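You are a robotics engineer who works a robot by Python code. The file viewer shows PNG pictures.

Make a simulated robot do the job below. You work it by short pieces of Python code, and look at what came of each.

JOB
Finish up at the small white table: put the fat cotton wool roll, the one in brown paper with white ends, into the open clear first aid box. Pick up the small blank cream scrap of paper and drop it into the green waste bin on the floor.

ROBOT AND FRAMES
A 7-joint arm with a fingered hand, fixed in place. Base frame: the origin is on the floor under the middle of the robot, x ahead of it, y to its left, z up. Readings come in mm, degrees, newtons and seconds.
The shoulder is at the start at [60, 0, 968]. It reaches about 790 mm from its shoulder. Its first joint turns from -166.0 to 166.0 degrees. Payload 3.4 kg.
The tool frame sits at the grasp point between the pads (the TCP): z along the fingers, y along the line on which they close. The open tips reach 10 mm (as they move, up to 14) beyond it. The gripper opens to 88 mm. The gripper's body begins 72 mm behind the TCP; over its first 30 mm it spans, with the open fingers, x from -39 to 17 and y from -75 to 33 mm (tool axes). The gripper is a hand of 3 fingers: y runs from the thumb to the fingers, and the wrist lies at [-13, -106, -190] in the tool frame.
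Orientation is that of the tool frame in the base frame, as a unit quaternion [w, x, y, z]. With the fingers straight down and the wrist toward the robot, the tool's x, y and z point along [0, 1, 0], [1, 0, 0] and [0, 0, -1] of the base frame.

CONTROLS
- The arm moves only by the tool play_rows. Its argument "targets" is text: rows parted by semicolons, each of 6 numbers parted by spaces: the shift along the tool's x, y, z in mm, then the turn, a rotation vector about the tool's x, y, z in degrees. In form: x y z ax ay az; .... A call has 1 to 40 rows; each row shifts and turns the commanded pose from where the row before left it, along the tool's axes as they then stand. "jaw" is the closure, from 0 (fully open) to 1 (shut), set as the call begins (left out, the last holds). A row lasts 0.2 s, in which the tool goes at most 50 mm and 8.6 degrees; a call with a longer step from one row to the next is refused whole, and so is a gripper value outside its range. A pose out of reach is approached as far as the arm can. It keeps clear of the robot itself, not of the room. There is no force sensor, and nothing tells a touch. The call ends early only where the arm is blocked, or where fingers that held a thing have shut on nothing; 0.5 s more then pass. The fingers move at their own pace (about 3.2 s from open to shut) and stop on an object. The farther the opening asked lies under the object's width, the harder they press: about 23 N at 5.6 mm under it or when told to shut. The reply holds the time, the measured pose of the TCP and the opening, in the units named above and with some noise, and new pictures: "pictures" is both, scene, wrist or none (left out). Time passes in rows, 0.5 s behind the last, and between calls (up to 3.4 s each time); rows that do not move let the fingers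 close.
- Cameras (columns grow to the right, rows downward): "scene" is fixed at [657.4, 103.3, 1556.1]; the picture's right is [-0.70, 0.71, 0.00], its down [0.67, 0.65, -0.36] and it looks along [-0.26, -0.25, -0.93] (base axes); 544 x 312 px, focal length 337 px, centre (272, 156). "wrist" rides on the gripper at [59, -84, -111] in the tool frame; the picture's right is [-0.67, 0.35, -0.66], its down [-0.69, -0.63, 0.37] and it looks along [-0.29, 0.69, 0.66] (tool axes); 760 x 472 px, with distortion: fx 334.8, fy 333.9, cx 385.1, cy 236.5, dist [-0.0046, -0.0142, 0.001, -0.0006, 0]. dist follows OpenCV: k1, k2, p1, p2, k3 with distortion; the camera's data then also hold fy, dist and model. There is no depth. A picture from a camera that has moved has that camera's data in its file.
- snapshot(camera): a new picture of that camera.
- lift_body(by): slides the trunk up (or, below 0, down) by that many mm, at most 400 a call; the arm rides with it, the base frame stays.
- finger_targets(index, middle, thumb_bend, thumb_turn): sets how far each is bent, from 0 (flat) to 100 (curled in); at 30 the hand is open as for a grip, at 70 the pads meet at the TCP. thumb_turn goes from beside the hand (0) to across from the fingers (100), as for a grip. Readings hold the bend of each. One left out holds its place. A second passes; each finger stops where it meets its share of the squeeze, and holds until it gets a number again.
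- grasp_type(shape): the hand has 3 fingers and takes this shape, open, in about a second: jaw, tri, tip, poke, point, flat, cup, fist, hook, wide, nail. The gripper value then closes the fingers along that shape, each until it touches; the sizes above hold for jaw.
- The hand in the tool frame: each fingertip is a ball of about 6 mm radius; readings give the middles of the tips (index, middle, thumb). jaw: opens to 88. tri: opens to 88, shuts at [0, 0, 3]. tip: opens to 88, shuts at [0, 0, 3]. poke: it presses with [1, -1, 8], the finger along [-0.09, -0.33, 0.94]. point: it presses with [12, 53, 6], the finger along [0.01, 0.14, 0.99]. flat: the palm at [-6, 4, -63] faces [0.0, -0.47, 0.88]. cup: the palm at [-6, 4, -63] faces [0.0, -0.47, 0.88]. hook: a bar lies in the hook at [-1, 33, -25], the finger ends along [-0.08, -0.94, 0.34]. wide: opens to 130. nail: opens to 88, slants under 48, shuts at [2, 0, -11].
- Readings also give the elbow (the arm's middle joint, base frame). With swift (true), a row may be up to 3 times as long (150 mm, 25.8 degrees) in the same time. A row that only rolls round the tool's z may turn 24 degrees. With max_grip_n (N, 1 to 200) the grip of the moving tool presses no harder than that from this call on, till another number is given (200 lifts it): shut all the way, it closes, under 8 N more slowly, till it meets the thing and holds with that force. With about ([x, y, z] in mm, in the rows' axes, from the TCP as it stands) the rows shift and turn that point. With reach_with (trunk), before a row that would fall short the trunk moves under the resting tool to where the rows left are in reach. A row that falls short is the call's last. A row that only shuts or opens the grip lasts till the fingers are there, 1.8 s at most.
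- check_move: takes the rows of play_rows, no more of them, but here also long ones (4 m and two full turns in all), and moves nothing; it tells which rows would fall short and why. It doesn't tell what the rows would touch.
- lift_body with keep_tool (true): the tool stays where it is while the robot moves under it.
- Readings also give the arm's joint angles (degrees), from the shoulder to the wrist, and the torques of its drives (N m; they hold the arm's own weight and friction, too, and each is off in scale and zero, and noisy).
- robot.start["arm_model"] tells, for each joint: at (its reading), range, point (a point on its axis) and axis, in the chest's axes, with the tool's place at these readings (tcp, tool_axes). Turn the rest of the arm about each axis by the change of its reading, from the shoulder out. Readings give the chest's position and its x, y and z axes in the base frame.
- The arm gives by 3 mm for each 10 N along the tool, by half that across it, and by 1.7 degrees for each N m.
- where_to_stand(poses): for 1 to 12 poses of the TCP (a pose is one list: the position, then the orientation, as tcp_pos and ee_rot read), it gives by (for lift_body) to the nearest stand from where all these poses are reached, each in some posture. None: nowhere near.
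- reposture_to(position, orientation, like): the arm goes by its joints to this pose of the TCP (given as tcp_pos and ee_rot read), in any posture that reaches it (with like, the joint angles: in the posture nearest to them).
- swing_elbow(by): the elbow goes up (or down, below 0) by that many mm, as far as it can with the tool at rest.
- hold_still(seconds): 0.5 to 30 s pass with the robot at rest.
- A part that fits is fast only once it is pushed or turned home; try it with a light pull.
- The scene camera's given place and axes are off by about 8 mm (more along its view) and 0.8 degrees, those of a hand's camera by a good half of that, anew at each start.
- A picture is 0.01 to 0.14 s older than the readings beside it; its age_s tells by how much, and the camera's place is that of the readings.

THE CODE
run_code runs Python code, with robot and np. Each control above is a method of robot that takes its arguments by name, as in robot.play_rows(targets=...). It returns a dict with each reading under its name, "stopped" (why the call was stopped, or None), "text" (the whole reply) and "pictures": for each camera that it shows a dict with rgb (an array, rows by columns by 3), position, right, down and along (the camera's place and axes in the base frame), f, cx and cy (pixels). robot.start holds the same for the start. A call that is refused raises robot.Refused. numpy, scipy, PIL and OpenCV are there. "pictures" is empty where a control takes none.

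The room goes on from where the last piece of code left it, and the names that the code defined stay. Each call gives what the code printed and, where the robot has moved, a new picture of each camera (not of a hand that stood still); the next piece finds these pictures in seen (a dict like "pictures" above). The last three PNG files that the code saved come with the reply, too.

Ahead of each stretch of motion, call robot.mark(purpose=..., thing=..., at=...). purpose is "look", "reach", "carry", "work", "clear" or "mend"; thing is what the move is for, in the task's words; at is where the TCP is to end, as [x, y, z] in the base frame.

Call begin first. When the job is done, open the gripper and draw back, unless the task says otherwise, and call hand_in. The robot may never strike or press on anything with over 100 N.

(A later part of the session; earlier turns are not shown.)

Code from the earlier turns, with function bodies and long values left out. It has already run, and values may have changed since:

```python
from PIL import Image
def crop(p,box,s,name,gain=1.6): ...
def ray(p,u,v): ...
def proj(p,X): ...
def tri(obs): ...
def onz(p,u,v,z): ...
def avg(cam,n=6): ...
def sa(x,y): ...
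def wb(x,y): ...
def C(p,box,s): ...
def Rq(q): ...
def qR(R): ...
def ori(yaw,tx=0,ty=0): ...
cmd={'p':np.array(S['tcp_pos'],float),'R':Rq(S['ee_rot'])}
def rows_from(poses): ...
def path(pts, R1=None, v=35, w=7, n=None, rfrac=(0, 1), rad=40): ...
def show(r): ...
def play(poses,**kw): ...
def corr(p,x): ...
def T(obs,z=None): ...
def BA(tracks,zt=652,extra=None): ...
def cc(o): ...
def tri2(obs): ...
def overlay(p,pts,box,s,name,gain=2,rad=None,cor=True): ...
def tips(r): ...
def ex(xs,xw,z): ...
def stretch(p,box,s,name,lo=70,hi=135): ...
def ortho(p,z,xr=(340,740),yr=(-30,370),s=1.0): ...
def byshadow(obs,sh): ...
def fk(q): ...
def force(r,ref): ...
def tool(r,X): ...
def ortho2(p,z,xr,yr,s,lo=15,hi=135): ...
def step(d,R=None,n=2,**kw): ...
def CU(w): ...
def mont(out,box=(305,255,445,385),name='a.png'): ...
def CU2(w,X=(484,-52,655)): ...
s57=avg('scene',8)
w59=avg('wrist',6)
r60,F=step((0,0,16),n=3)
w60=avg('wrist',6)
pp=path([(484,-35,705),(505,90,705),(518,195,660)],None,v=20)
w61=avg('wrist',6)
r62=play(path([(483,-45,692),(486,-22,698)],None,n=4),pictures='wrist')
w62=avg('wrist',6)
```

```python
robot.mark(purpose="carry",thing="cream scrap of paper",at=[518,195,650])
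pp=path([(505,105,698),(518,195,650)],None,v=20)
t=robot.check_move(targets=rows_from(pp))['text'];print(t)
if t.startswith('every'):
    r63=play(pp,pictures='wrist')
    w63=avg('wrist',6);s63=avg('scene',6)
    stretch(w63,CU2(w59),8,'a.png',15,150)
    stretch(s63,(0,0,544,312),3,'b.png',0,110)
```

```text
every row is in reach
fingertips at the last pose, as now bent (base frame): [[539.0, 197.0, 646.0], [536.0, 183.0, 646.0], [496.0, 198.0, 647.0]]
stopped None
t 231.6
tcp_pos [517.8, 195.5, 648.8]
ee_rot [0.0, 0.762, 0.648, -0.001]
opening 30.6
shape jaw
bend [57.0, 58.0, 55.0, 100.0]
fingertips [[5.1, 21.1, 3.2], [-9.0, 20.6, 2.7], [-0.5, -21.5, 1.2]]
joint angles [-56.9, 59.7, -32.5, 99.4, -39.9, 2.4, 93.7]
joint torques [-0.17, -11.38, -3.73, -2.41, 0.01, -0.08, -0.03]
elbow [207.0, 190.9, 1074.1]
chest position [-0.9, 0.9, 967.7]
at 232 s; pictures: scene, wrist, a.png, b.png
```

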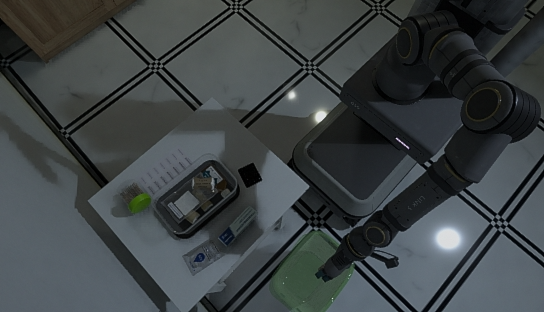

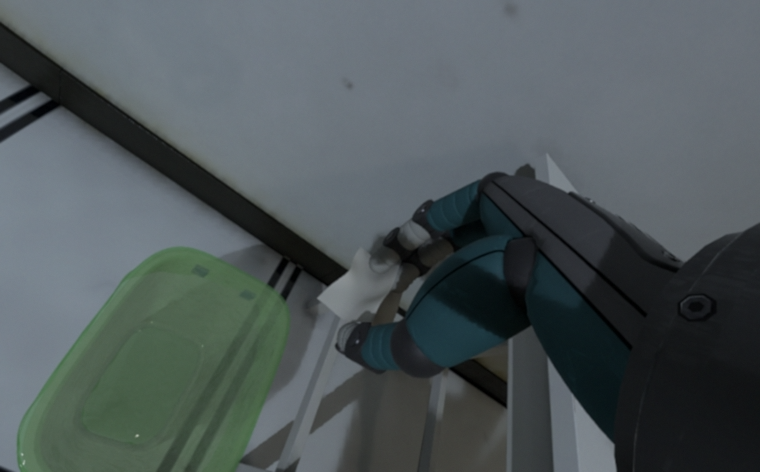

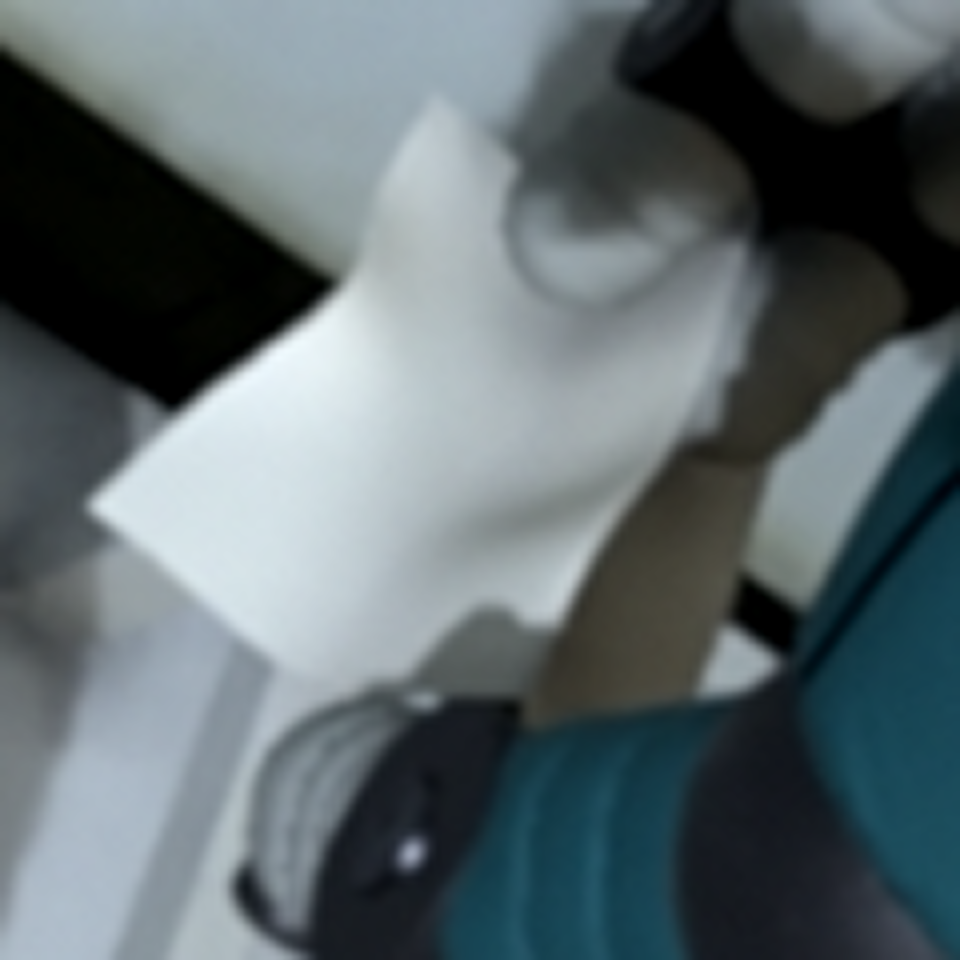

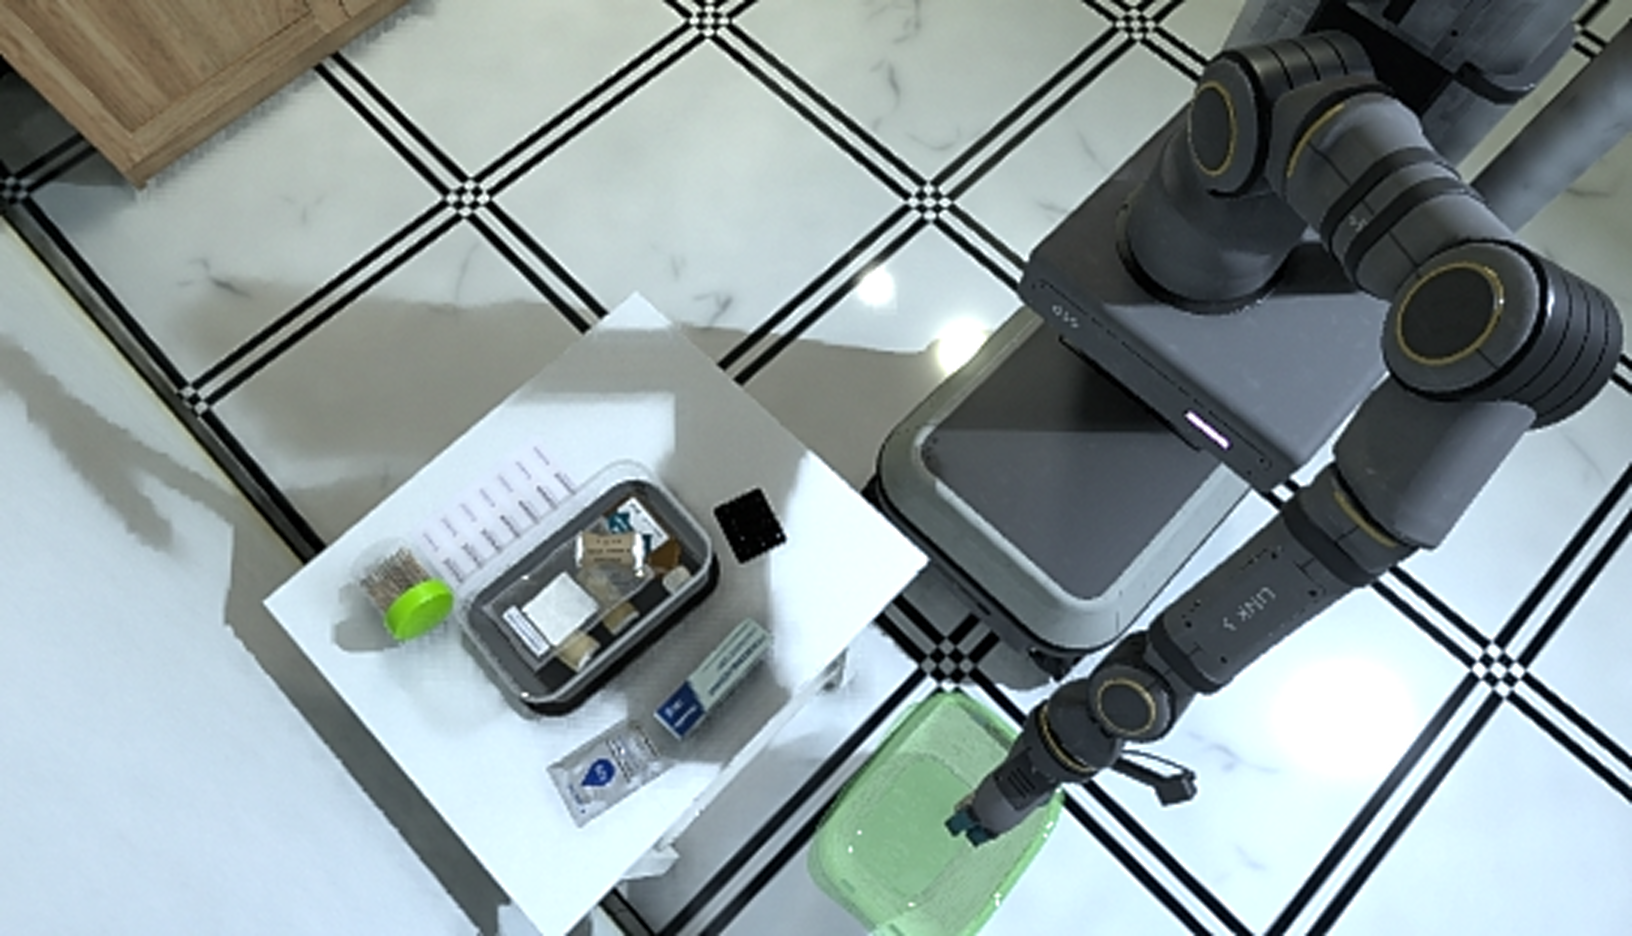

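```python
rim=[np.array([x,y,270.]) for x in (375,518,662) for y in (80,195,310)]+[np.array([518,195,0.])]
overlay(w63,rim,np.array([0,200,400,472]),3,'a.png',gain=1.6)
overlay(s63,rim,np.array([240,200,400,312]),6,'b.png',gain=2)
```

```text
at 232 s; pictures: a.png, b.png
```

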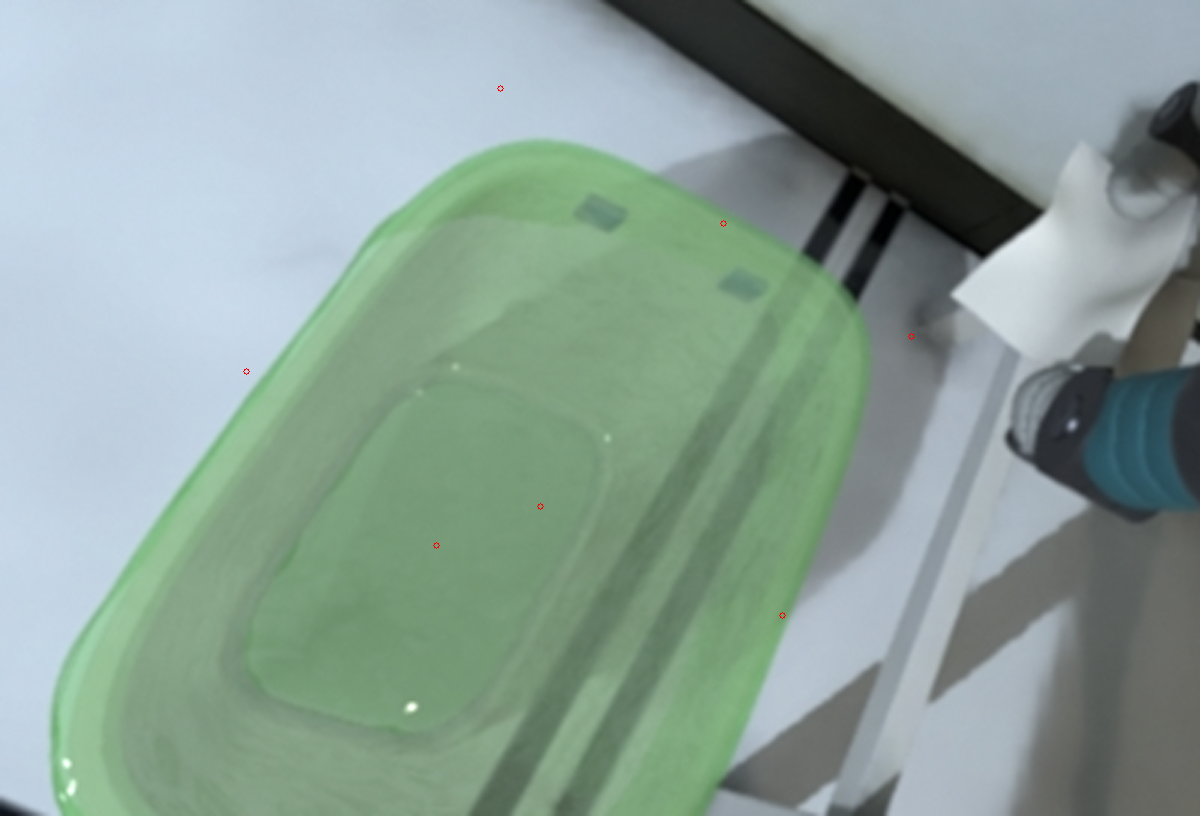

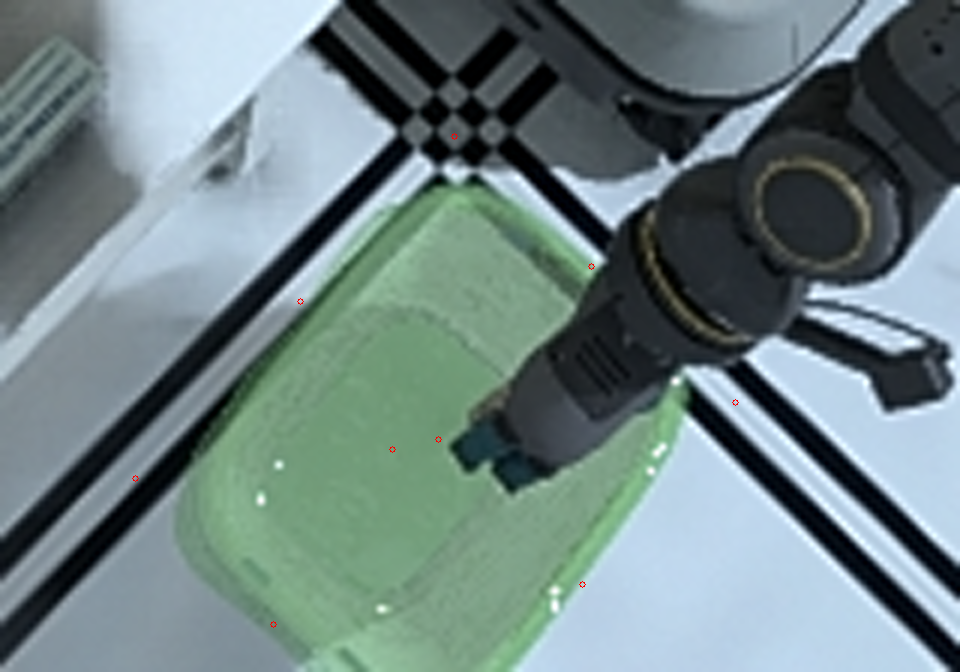

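```python
robot.mark(purpose="carry",thing="cream scrap of paper",at=[518,195,280])
try:
    r64=robot.lift_body(by=-370); print(r64['text'])
    cmd['p']=np.array(r64['tcp_pos'],float)
except robot.Refused as e: print('refused',e)
```

```text
t: 236.9
tcp_pos: [518.1, 193.7, 279.6]
ee_rot: [0.0, 0.762, 0.648, -0.001]
opening: 30.6
shape: jaw
bend: [57.0, 58.0, 55.0, 100.0]
fingertips: [[5.1, 21.1, 3.2], [-9.0, 20.6, 2.7], [-0.5, -21.5, 1.2]]
joint angles: [-56.7, 59.5, -32.4, 99.3, -40.6, 2.4, 94.1]
joint torques: [0.4, -10.62, -3.01, -3.1, 0.06, 0.02, 0.04]
elbow: [209.1, 191.9, 703.7]
trunk travel left (down, up): [-71.0, 519.0]
chest position: [1.1, 0.8, 597.8]
chest axes: [[1.0, 0.0, 0.0002], [0.0, 1.0, -0.0011], [-0.0002, 0.0011, 1.0]]
at 237 s; pictures: scene, wrist
```

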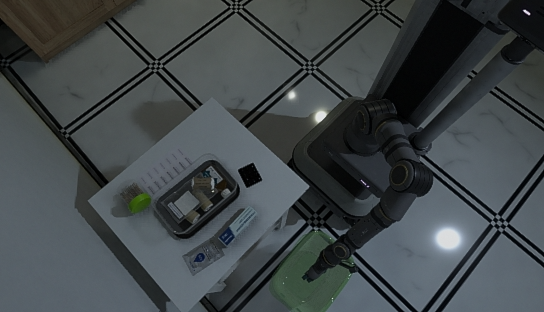

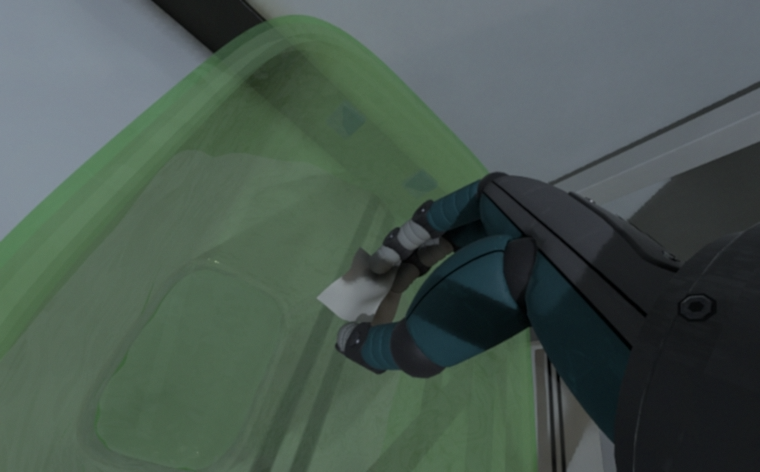

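```python
robot.mark(purpose="clear",thing="cream scrap of paper",at=[518,194,280])
r65=robot.play_rows(targets="0 0 0 0 0 0",jaw=0.0,max_grip_n=200,pictures='wrist');show(r65)
```

```text
stopped None
t 237.9
tcp_pos [518.1, 193.7, 279.2]
ee_rot [0.0, 0.762, 0.648, -0.001]
opening 85.1
shape jaw
bend [31.0, 30.0, 33.0, 97.0]
fingertips [[4.9, 48.7, 1.7], [-8.3, 50.4, 3.4], [-0.3, -50.1, 1.4]]
joint angles [-56.7, 59.6, -32.4, 99.3, -40.6, 2.4, 94.2]
joint torques [0.09, -10.82, -3.42, -2.76, 0.02, 0.0, 0.05]
elbow [206.8, 190.3, 706.0]
chest position [1.1, 0.8, 597.7]
at 238 s; pictures: scene, wrist
```

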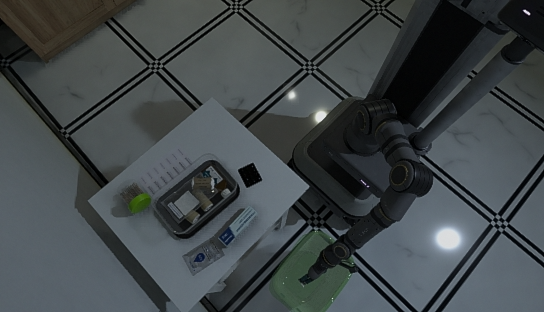

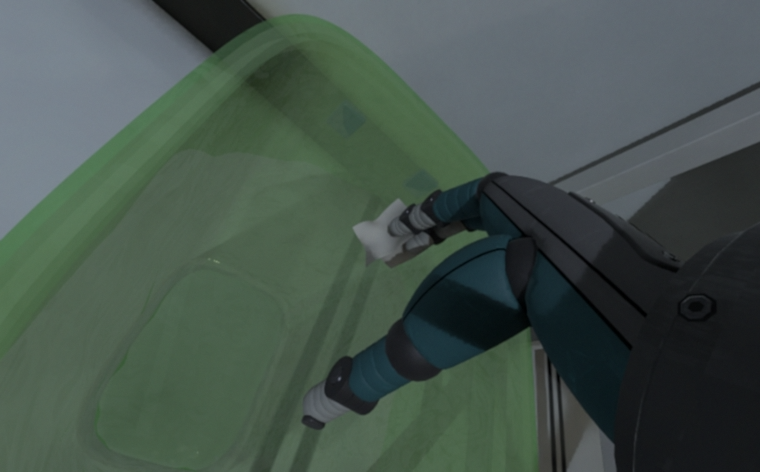

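```python
w65=avg('wrist',6)
stretch(w65,(330,170,490,300),7,'a.png',15,150)
```

```text
at 238 s; pictures: a.png
```

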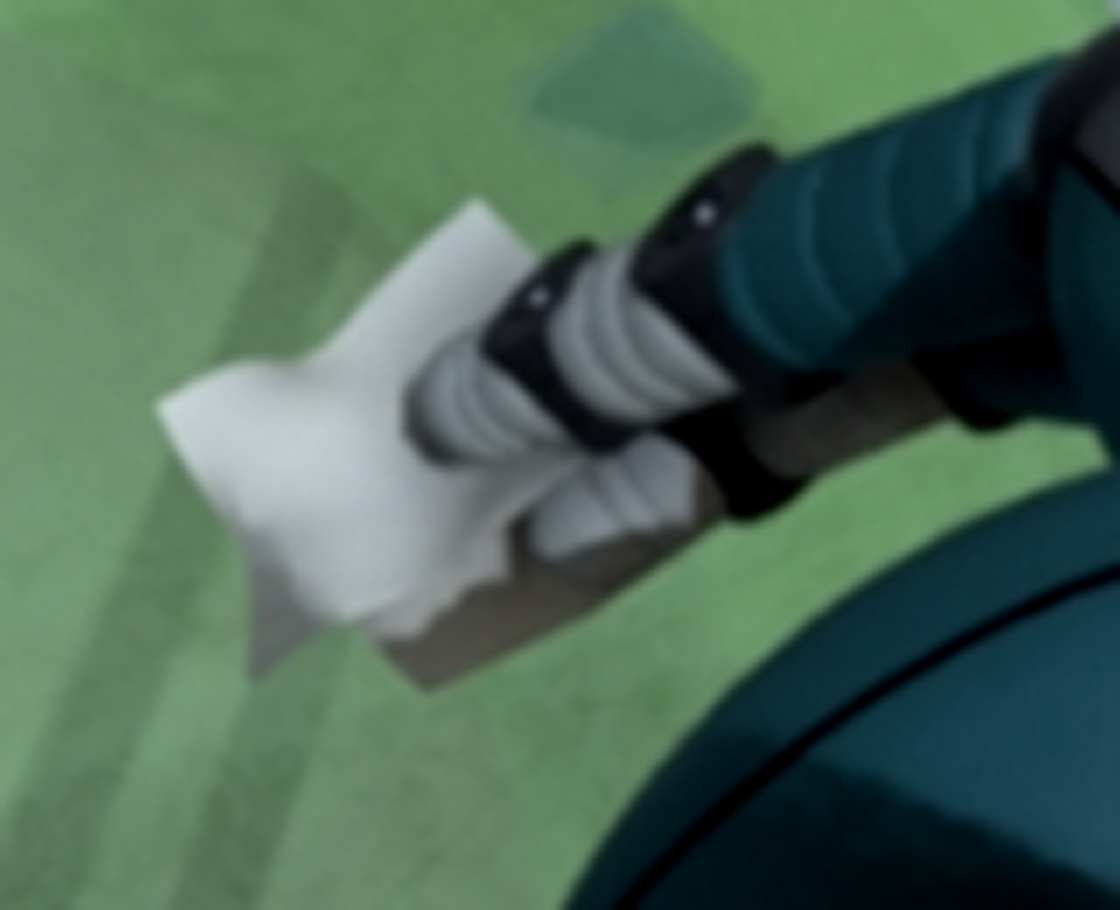

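```python
robot.mark(purpose="clear",thing="cream scrap of paper",at=[518,194,280])
r66=robot.finger_targets(index=25,middle=62);show(r66)
w66=avg('wrist',6)
stretch(w66,(310,170,490,330),6,'a.png',15,150)
```

```text
stopped None
t 239.2
tcp_pos [519.0, 193.8, 278.2]
ee_rot [0.0, 0.762, 0.648, -0.001]
opening 90.4
shape fingers
bend [26.0, 61.0, 33.0, 97.0]
fingertips [[4.7, 55.1, -0.2], [-9.2, 16.1, 3.8], [-0.3, -50.1, 1.4]]
joint angles [-56.7, 59.6, -32.4, 99.3, -40.6, 2.4, 94.2]
joint torques [0.04, -10.74, -3.49, -2.76, 0.04, -0.04, 0.03]
elbow [206.8, 190.3, 706.0]
chest position [1.1, 0.8, 597.7]
at 239 s; pictures: scene, wrist, a.png
```

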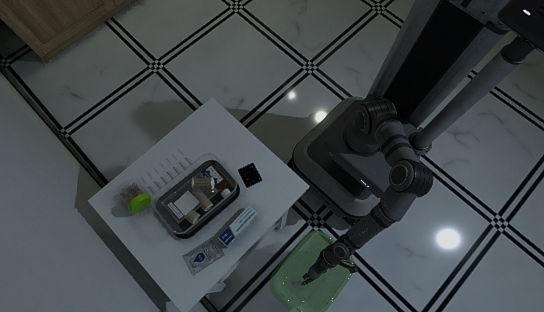

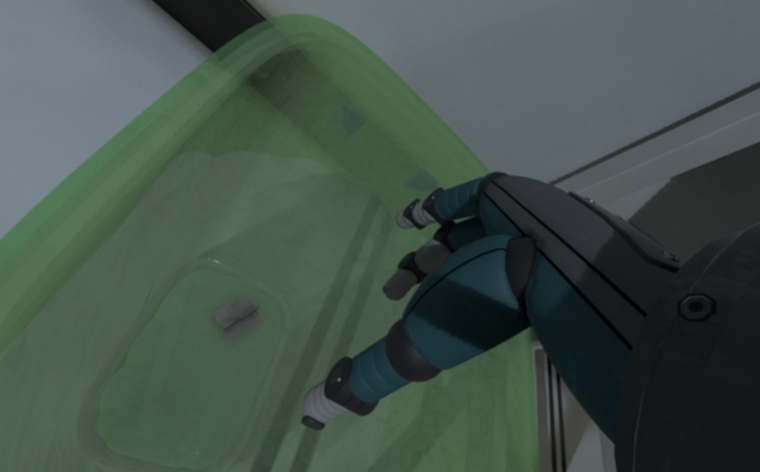

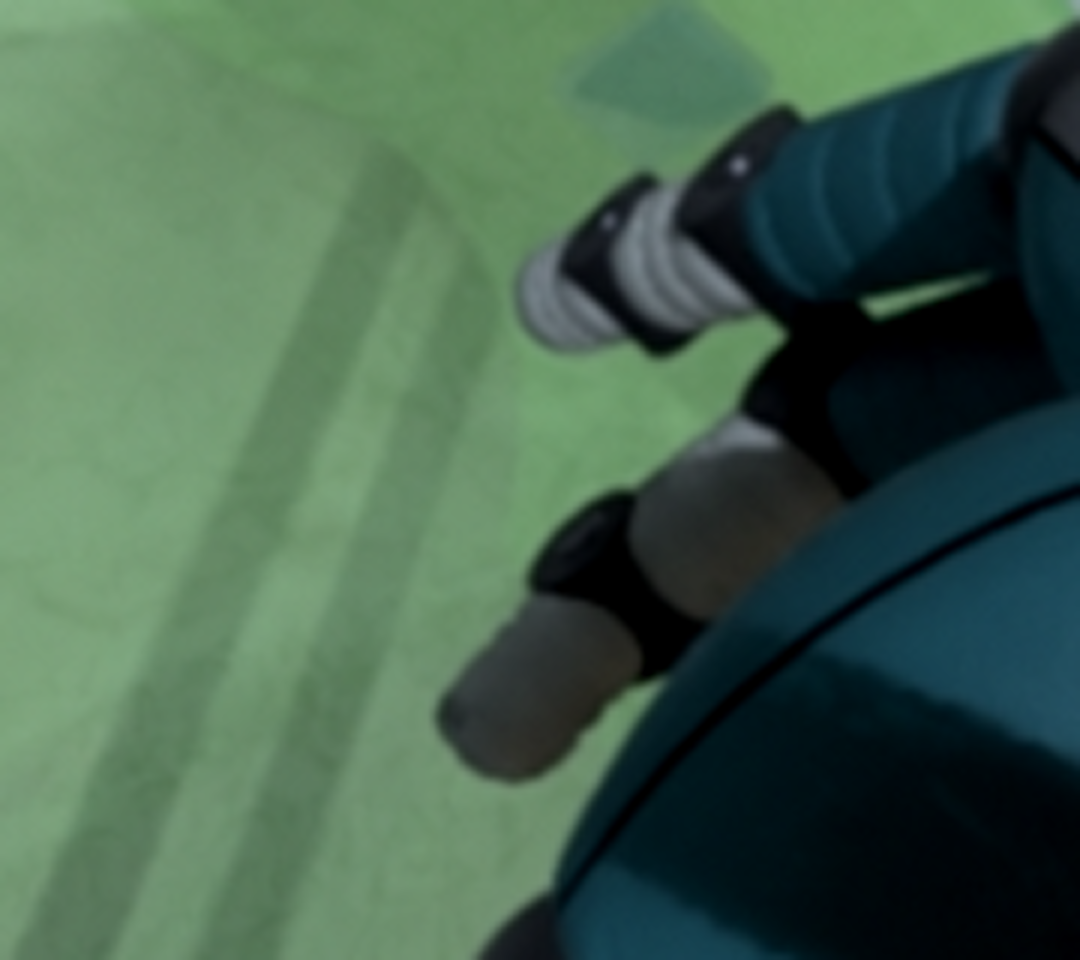

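```python
robot.mark(purpose="clear",thing="green waste bin",at=[490,195,480])
pp=path([(490,195,480)],None,v=40)
t=robot.check_move(targets=rows_from(pp))['text'];print(t)
if t.startswith('every'):
    r67=play(pp,jaw=0.0,pictures='both')
    s67=avg('scene',10);w67=avg('wrist',4)
    stretch(s67,(80,90,320,312),5,'a.png',0,120)
    s0=robot.start['pictures']['scene']
    stretch(s0,(80,90,320,312),5,'b.png',0,120)
    stretch(s67,(250,210,380,312),7,'c.png',0,130)
```

```text
every row is in reach
fingertips at the last pose, as now bent (base frame): [[545.0, 192.0, 479.0], [503.0, 184.0, 476.0], [440.0, 203.0, 478.0]]
stopped None
t 241.8
tcp_pos [489.7, 192.1, 479.4]
ee_rot [0.0, 0.762, 0.648, -0.001]
opening 82.3
shape jaw
bend [32.0, 30.0, 33.0, 97.0]
fingertips [[5.1, 46.0, 3.2], [-9.5, 50.2, 3.4], [-0.3, -50.1, 1.4]]
joint angles [-46.9, 18.9, -17.3, 110.1, -39.6, 28.5, 72.4]
joint torques [-0.54, -8.01, -0.96, -5.07, -0.22, -0.12, 0.06]
elbow [144.9, 78.6, 833.4]
chest position [1.0, 0.6, 598.2]
at 242 s; pictures: scene, wrist, a.png, b.png, c.png
```

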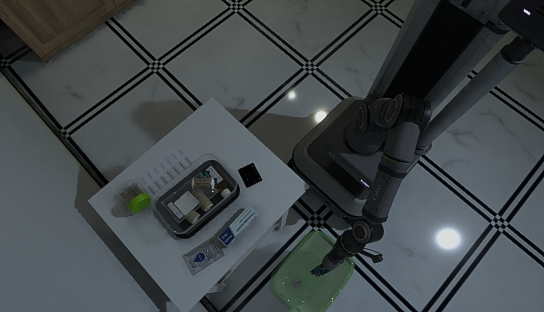

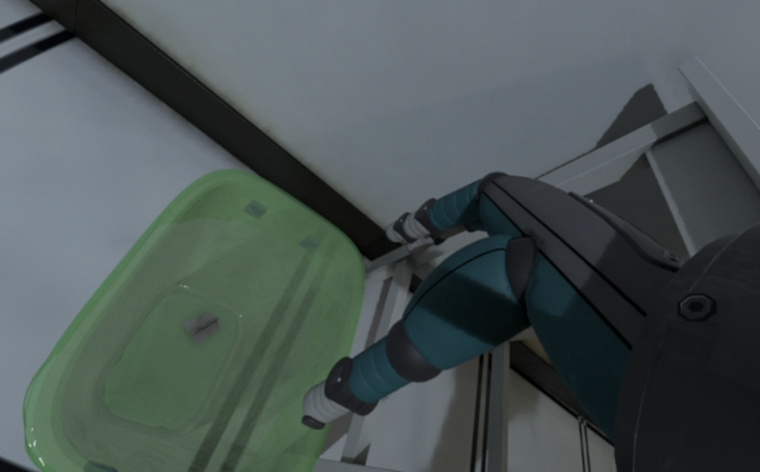

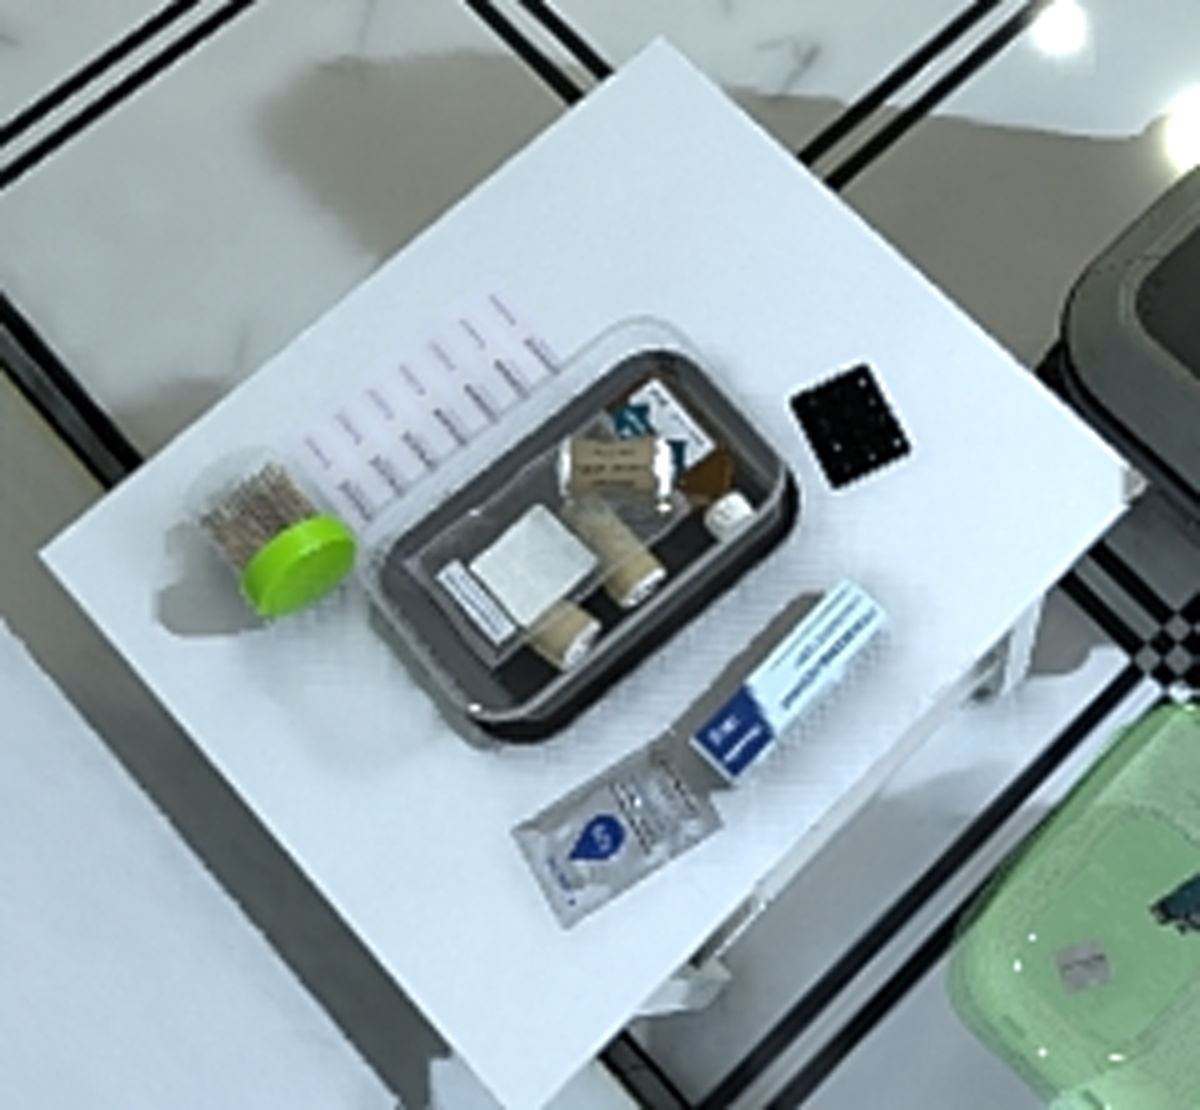

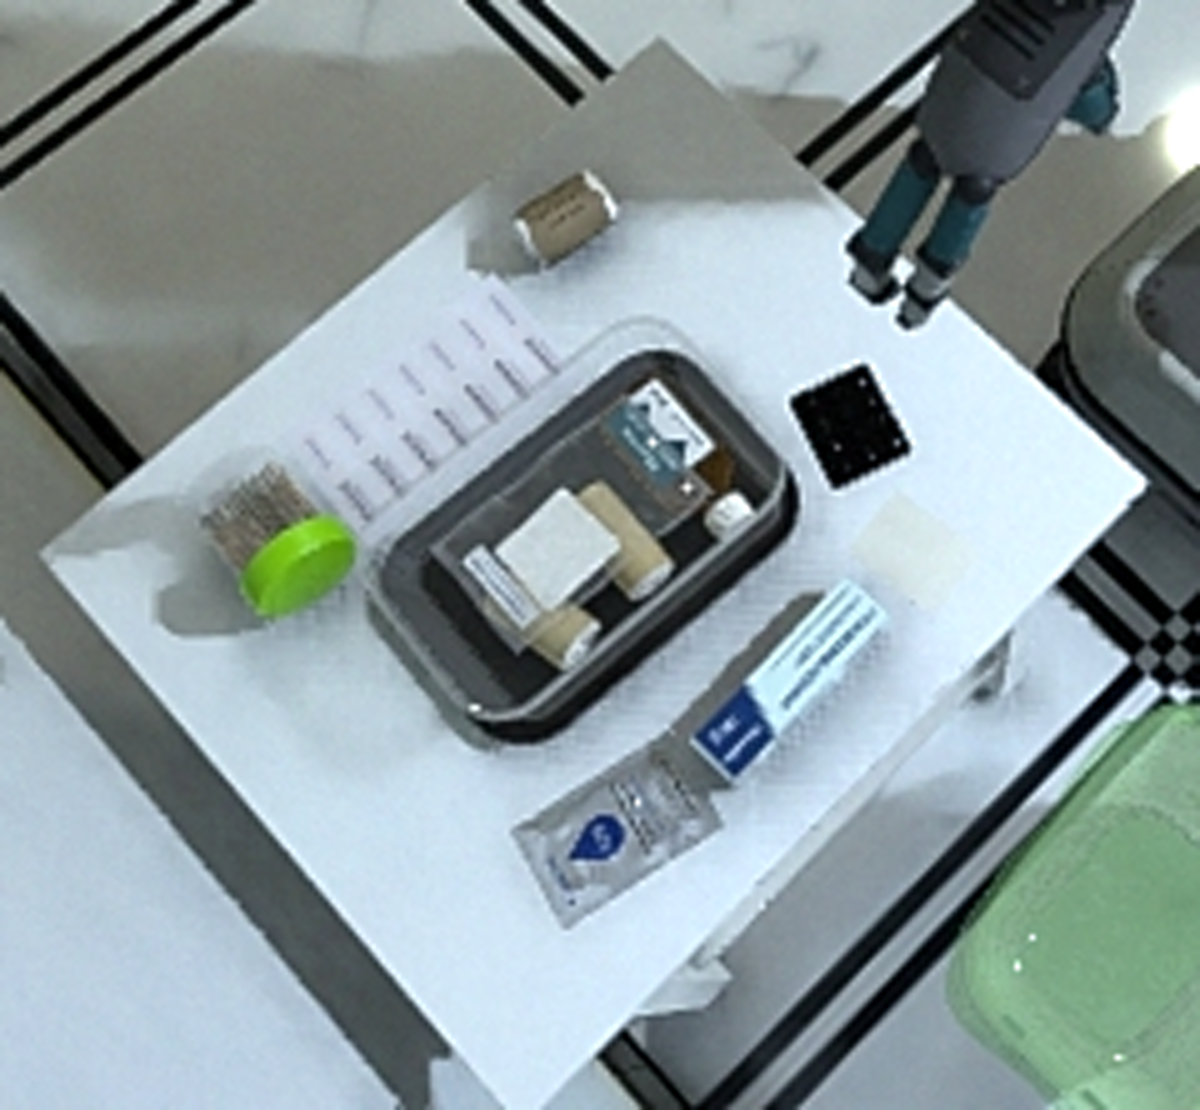

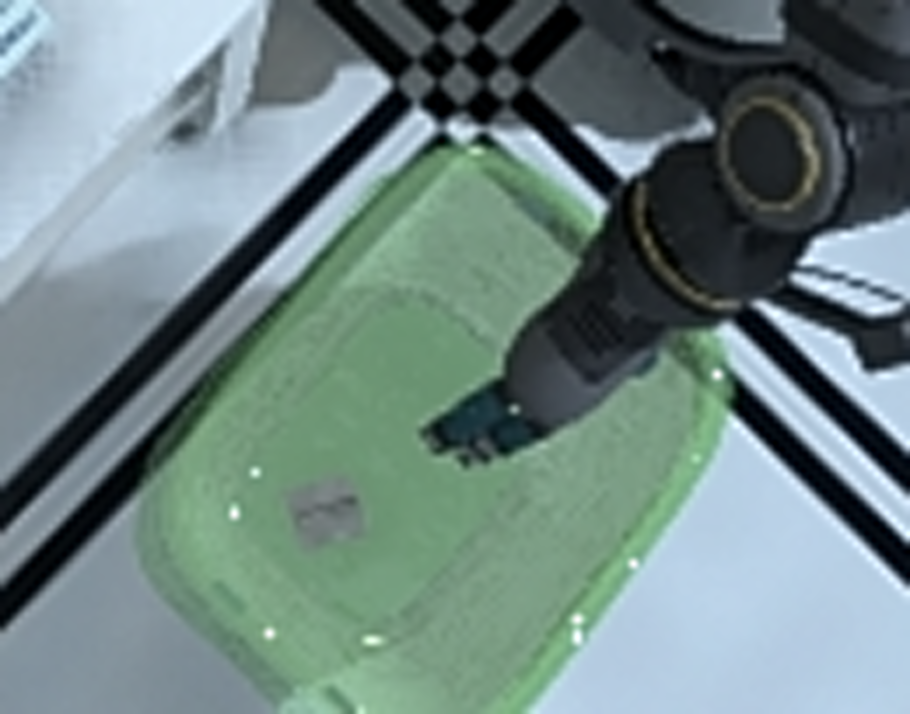

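```python
ims=[]
for p in (s57,s63,s67):
    stretch(p,(170,150,245,215),7,'t.png',0,120);ims.append(np.array(Image.open('t.png')))
Image.fromarray(np.hstack(ims)).save('a.png')
import os;os.remove('t.png')
print(tri2([(w66,236,318),(w67,201,326),(s67,296.3,282.7)]))
```

```text
(array([569.5, 189.6,  11.2]), [0.4, 0.5, 0.4])
at 242 s; pictures: a.png
```

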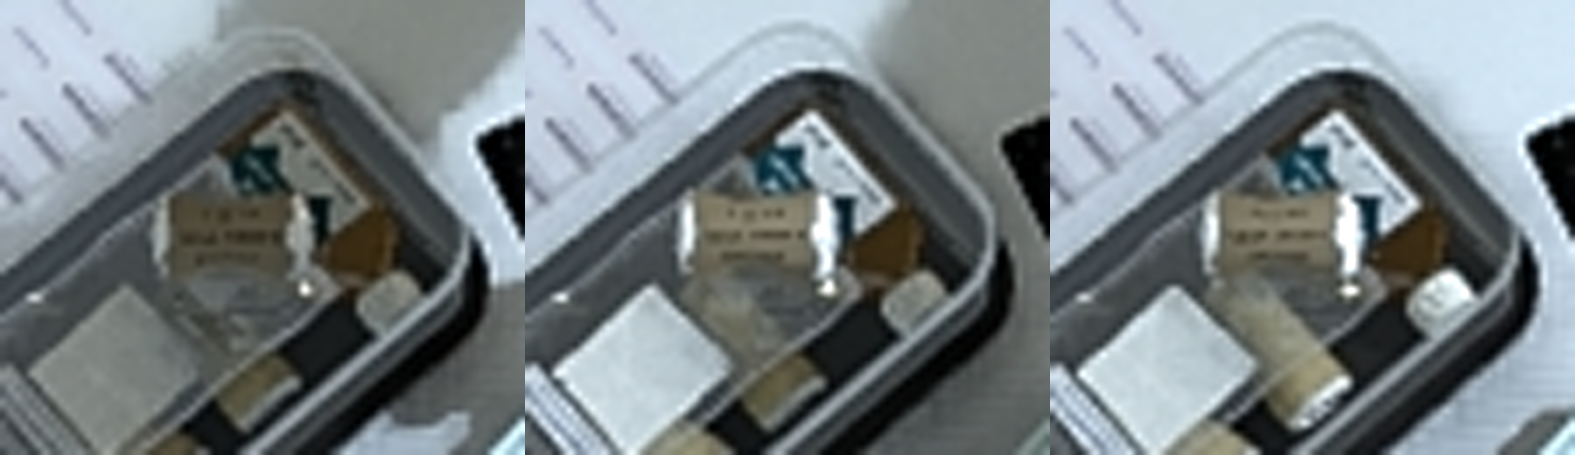

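Request:
hand_in()

```text
Handed in.
```

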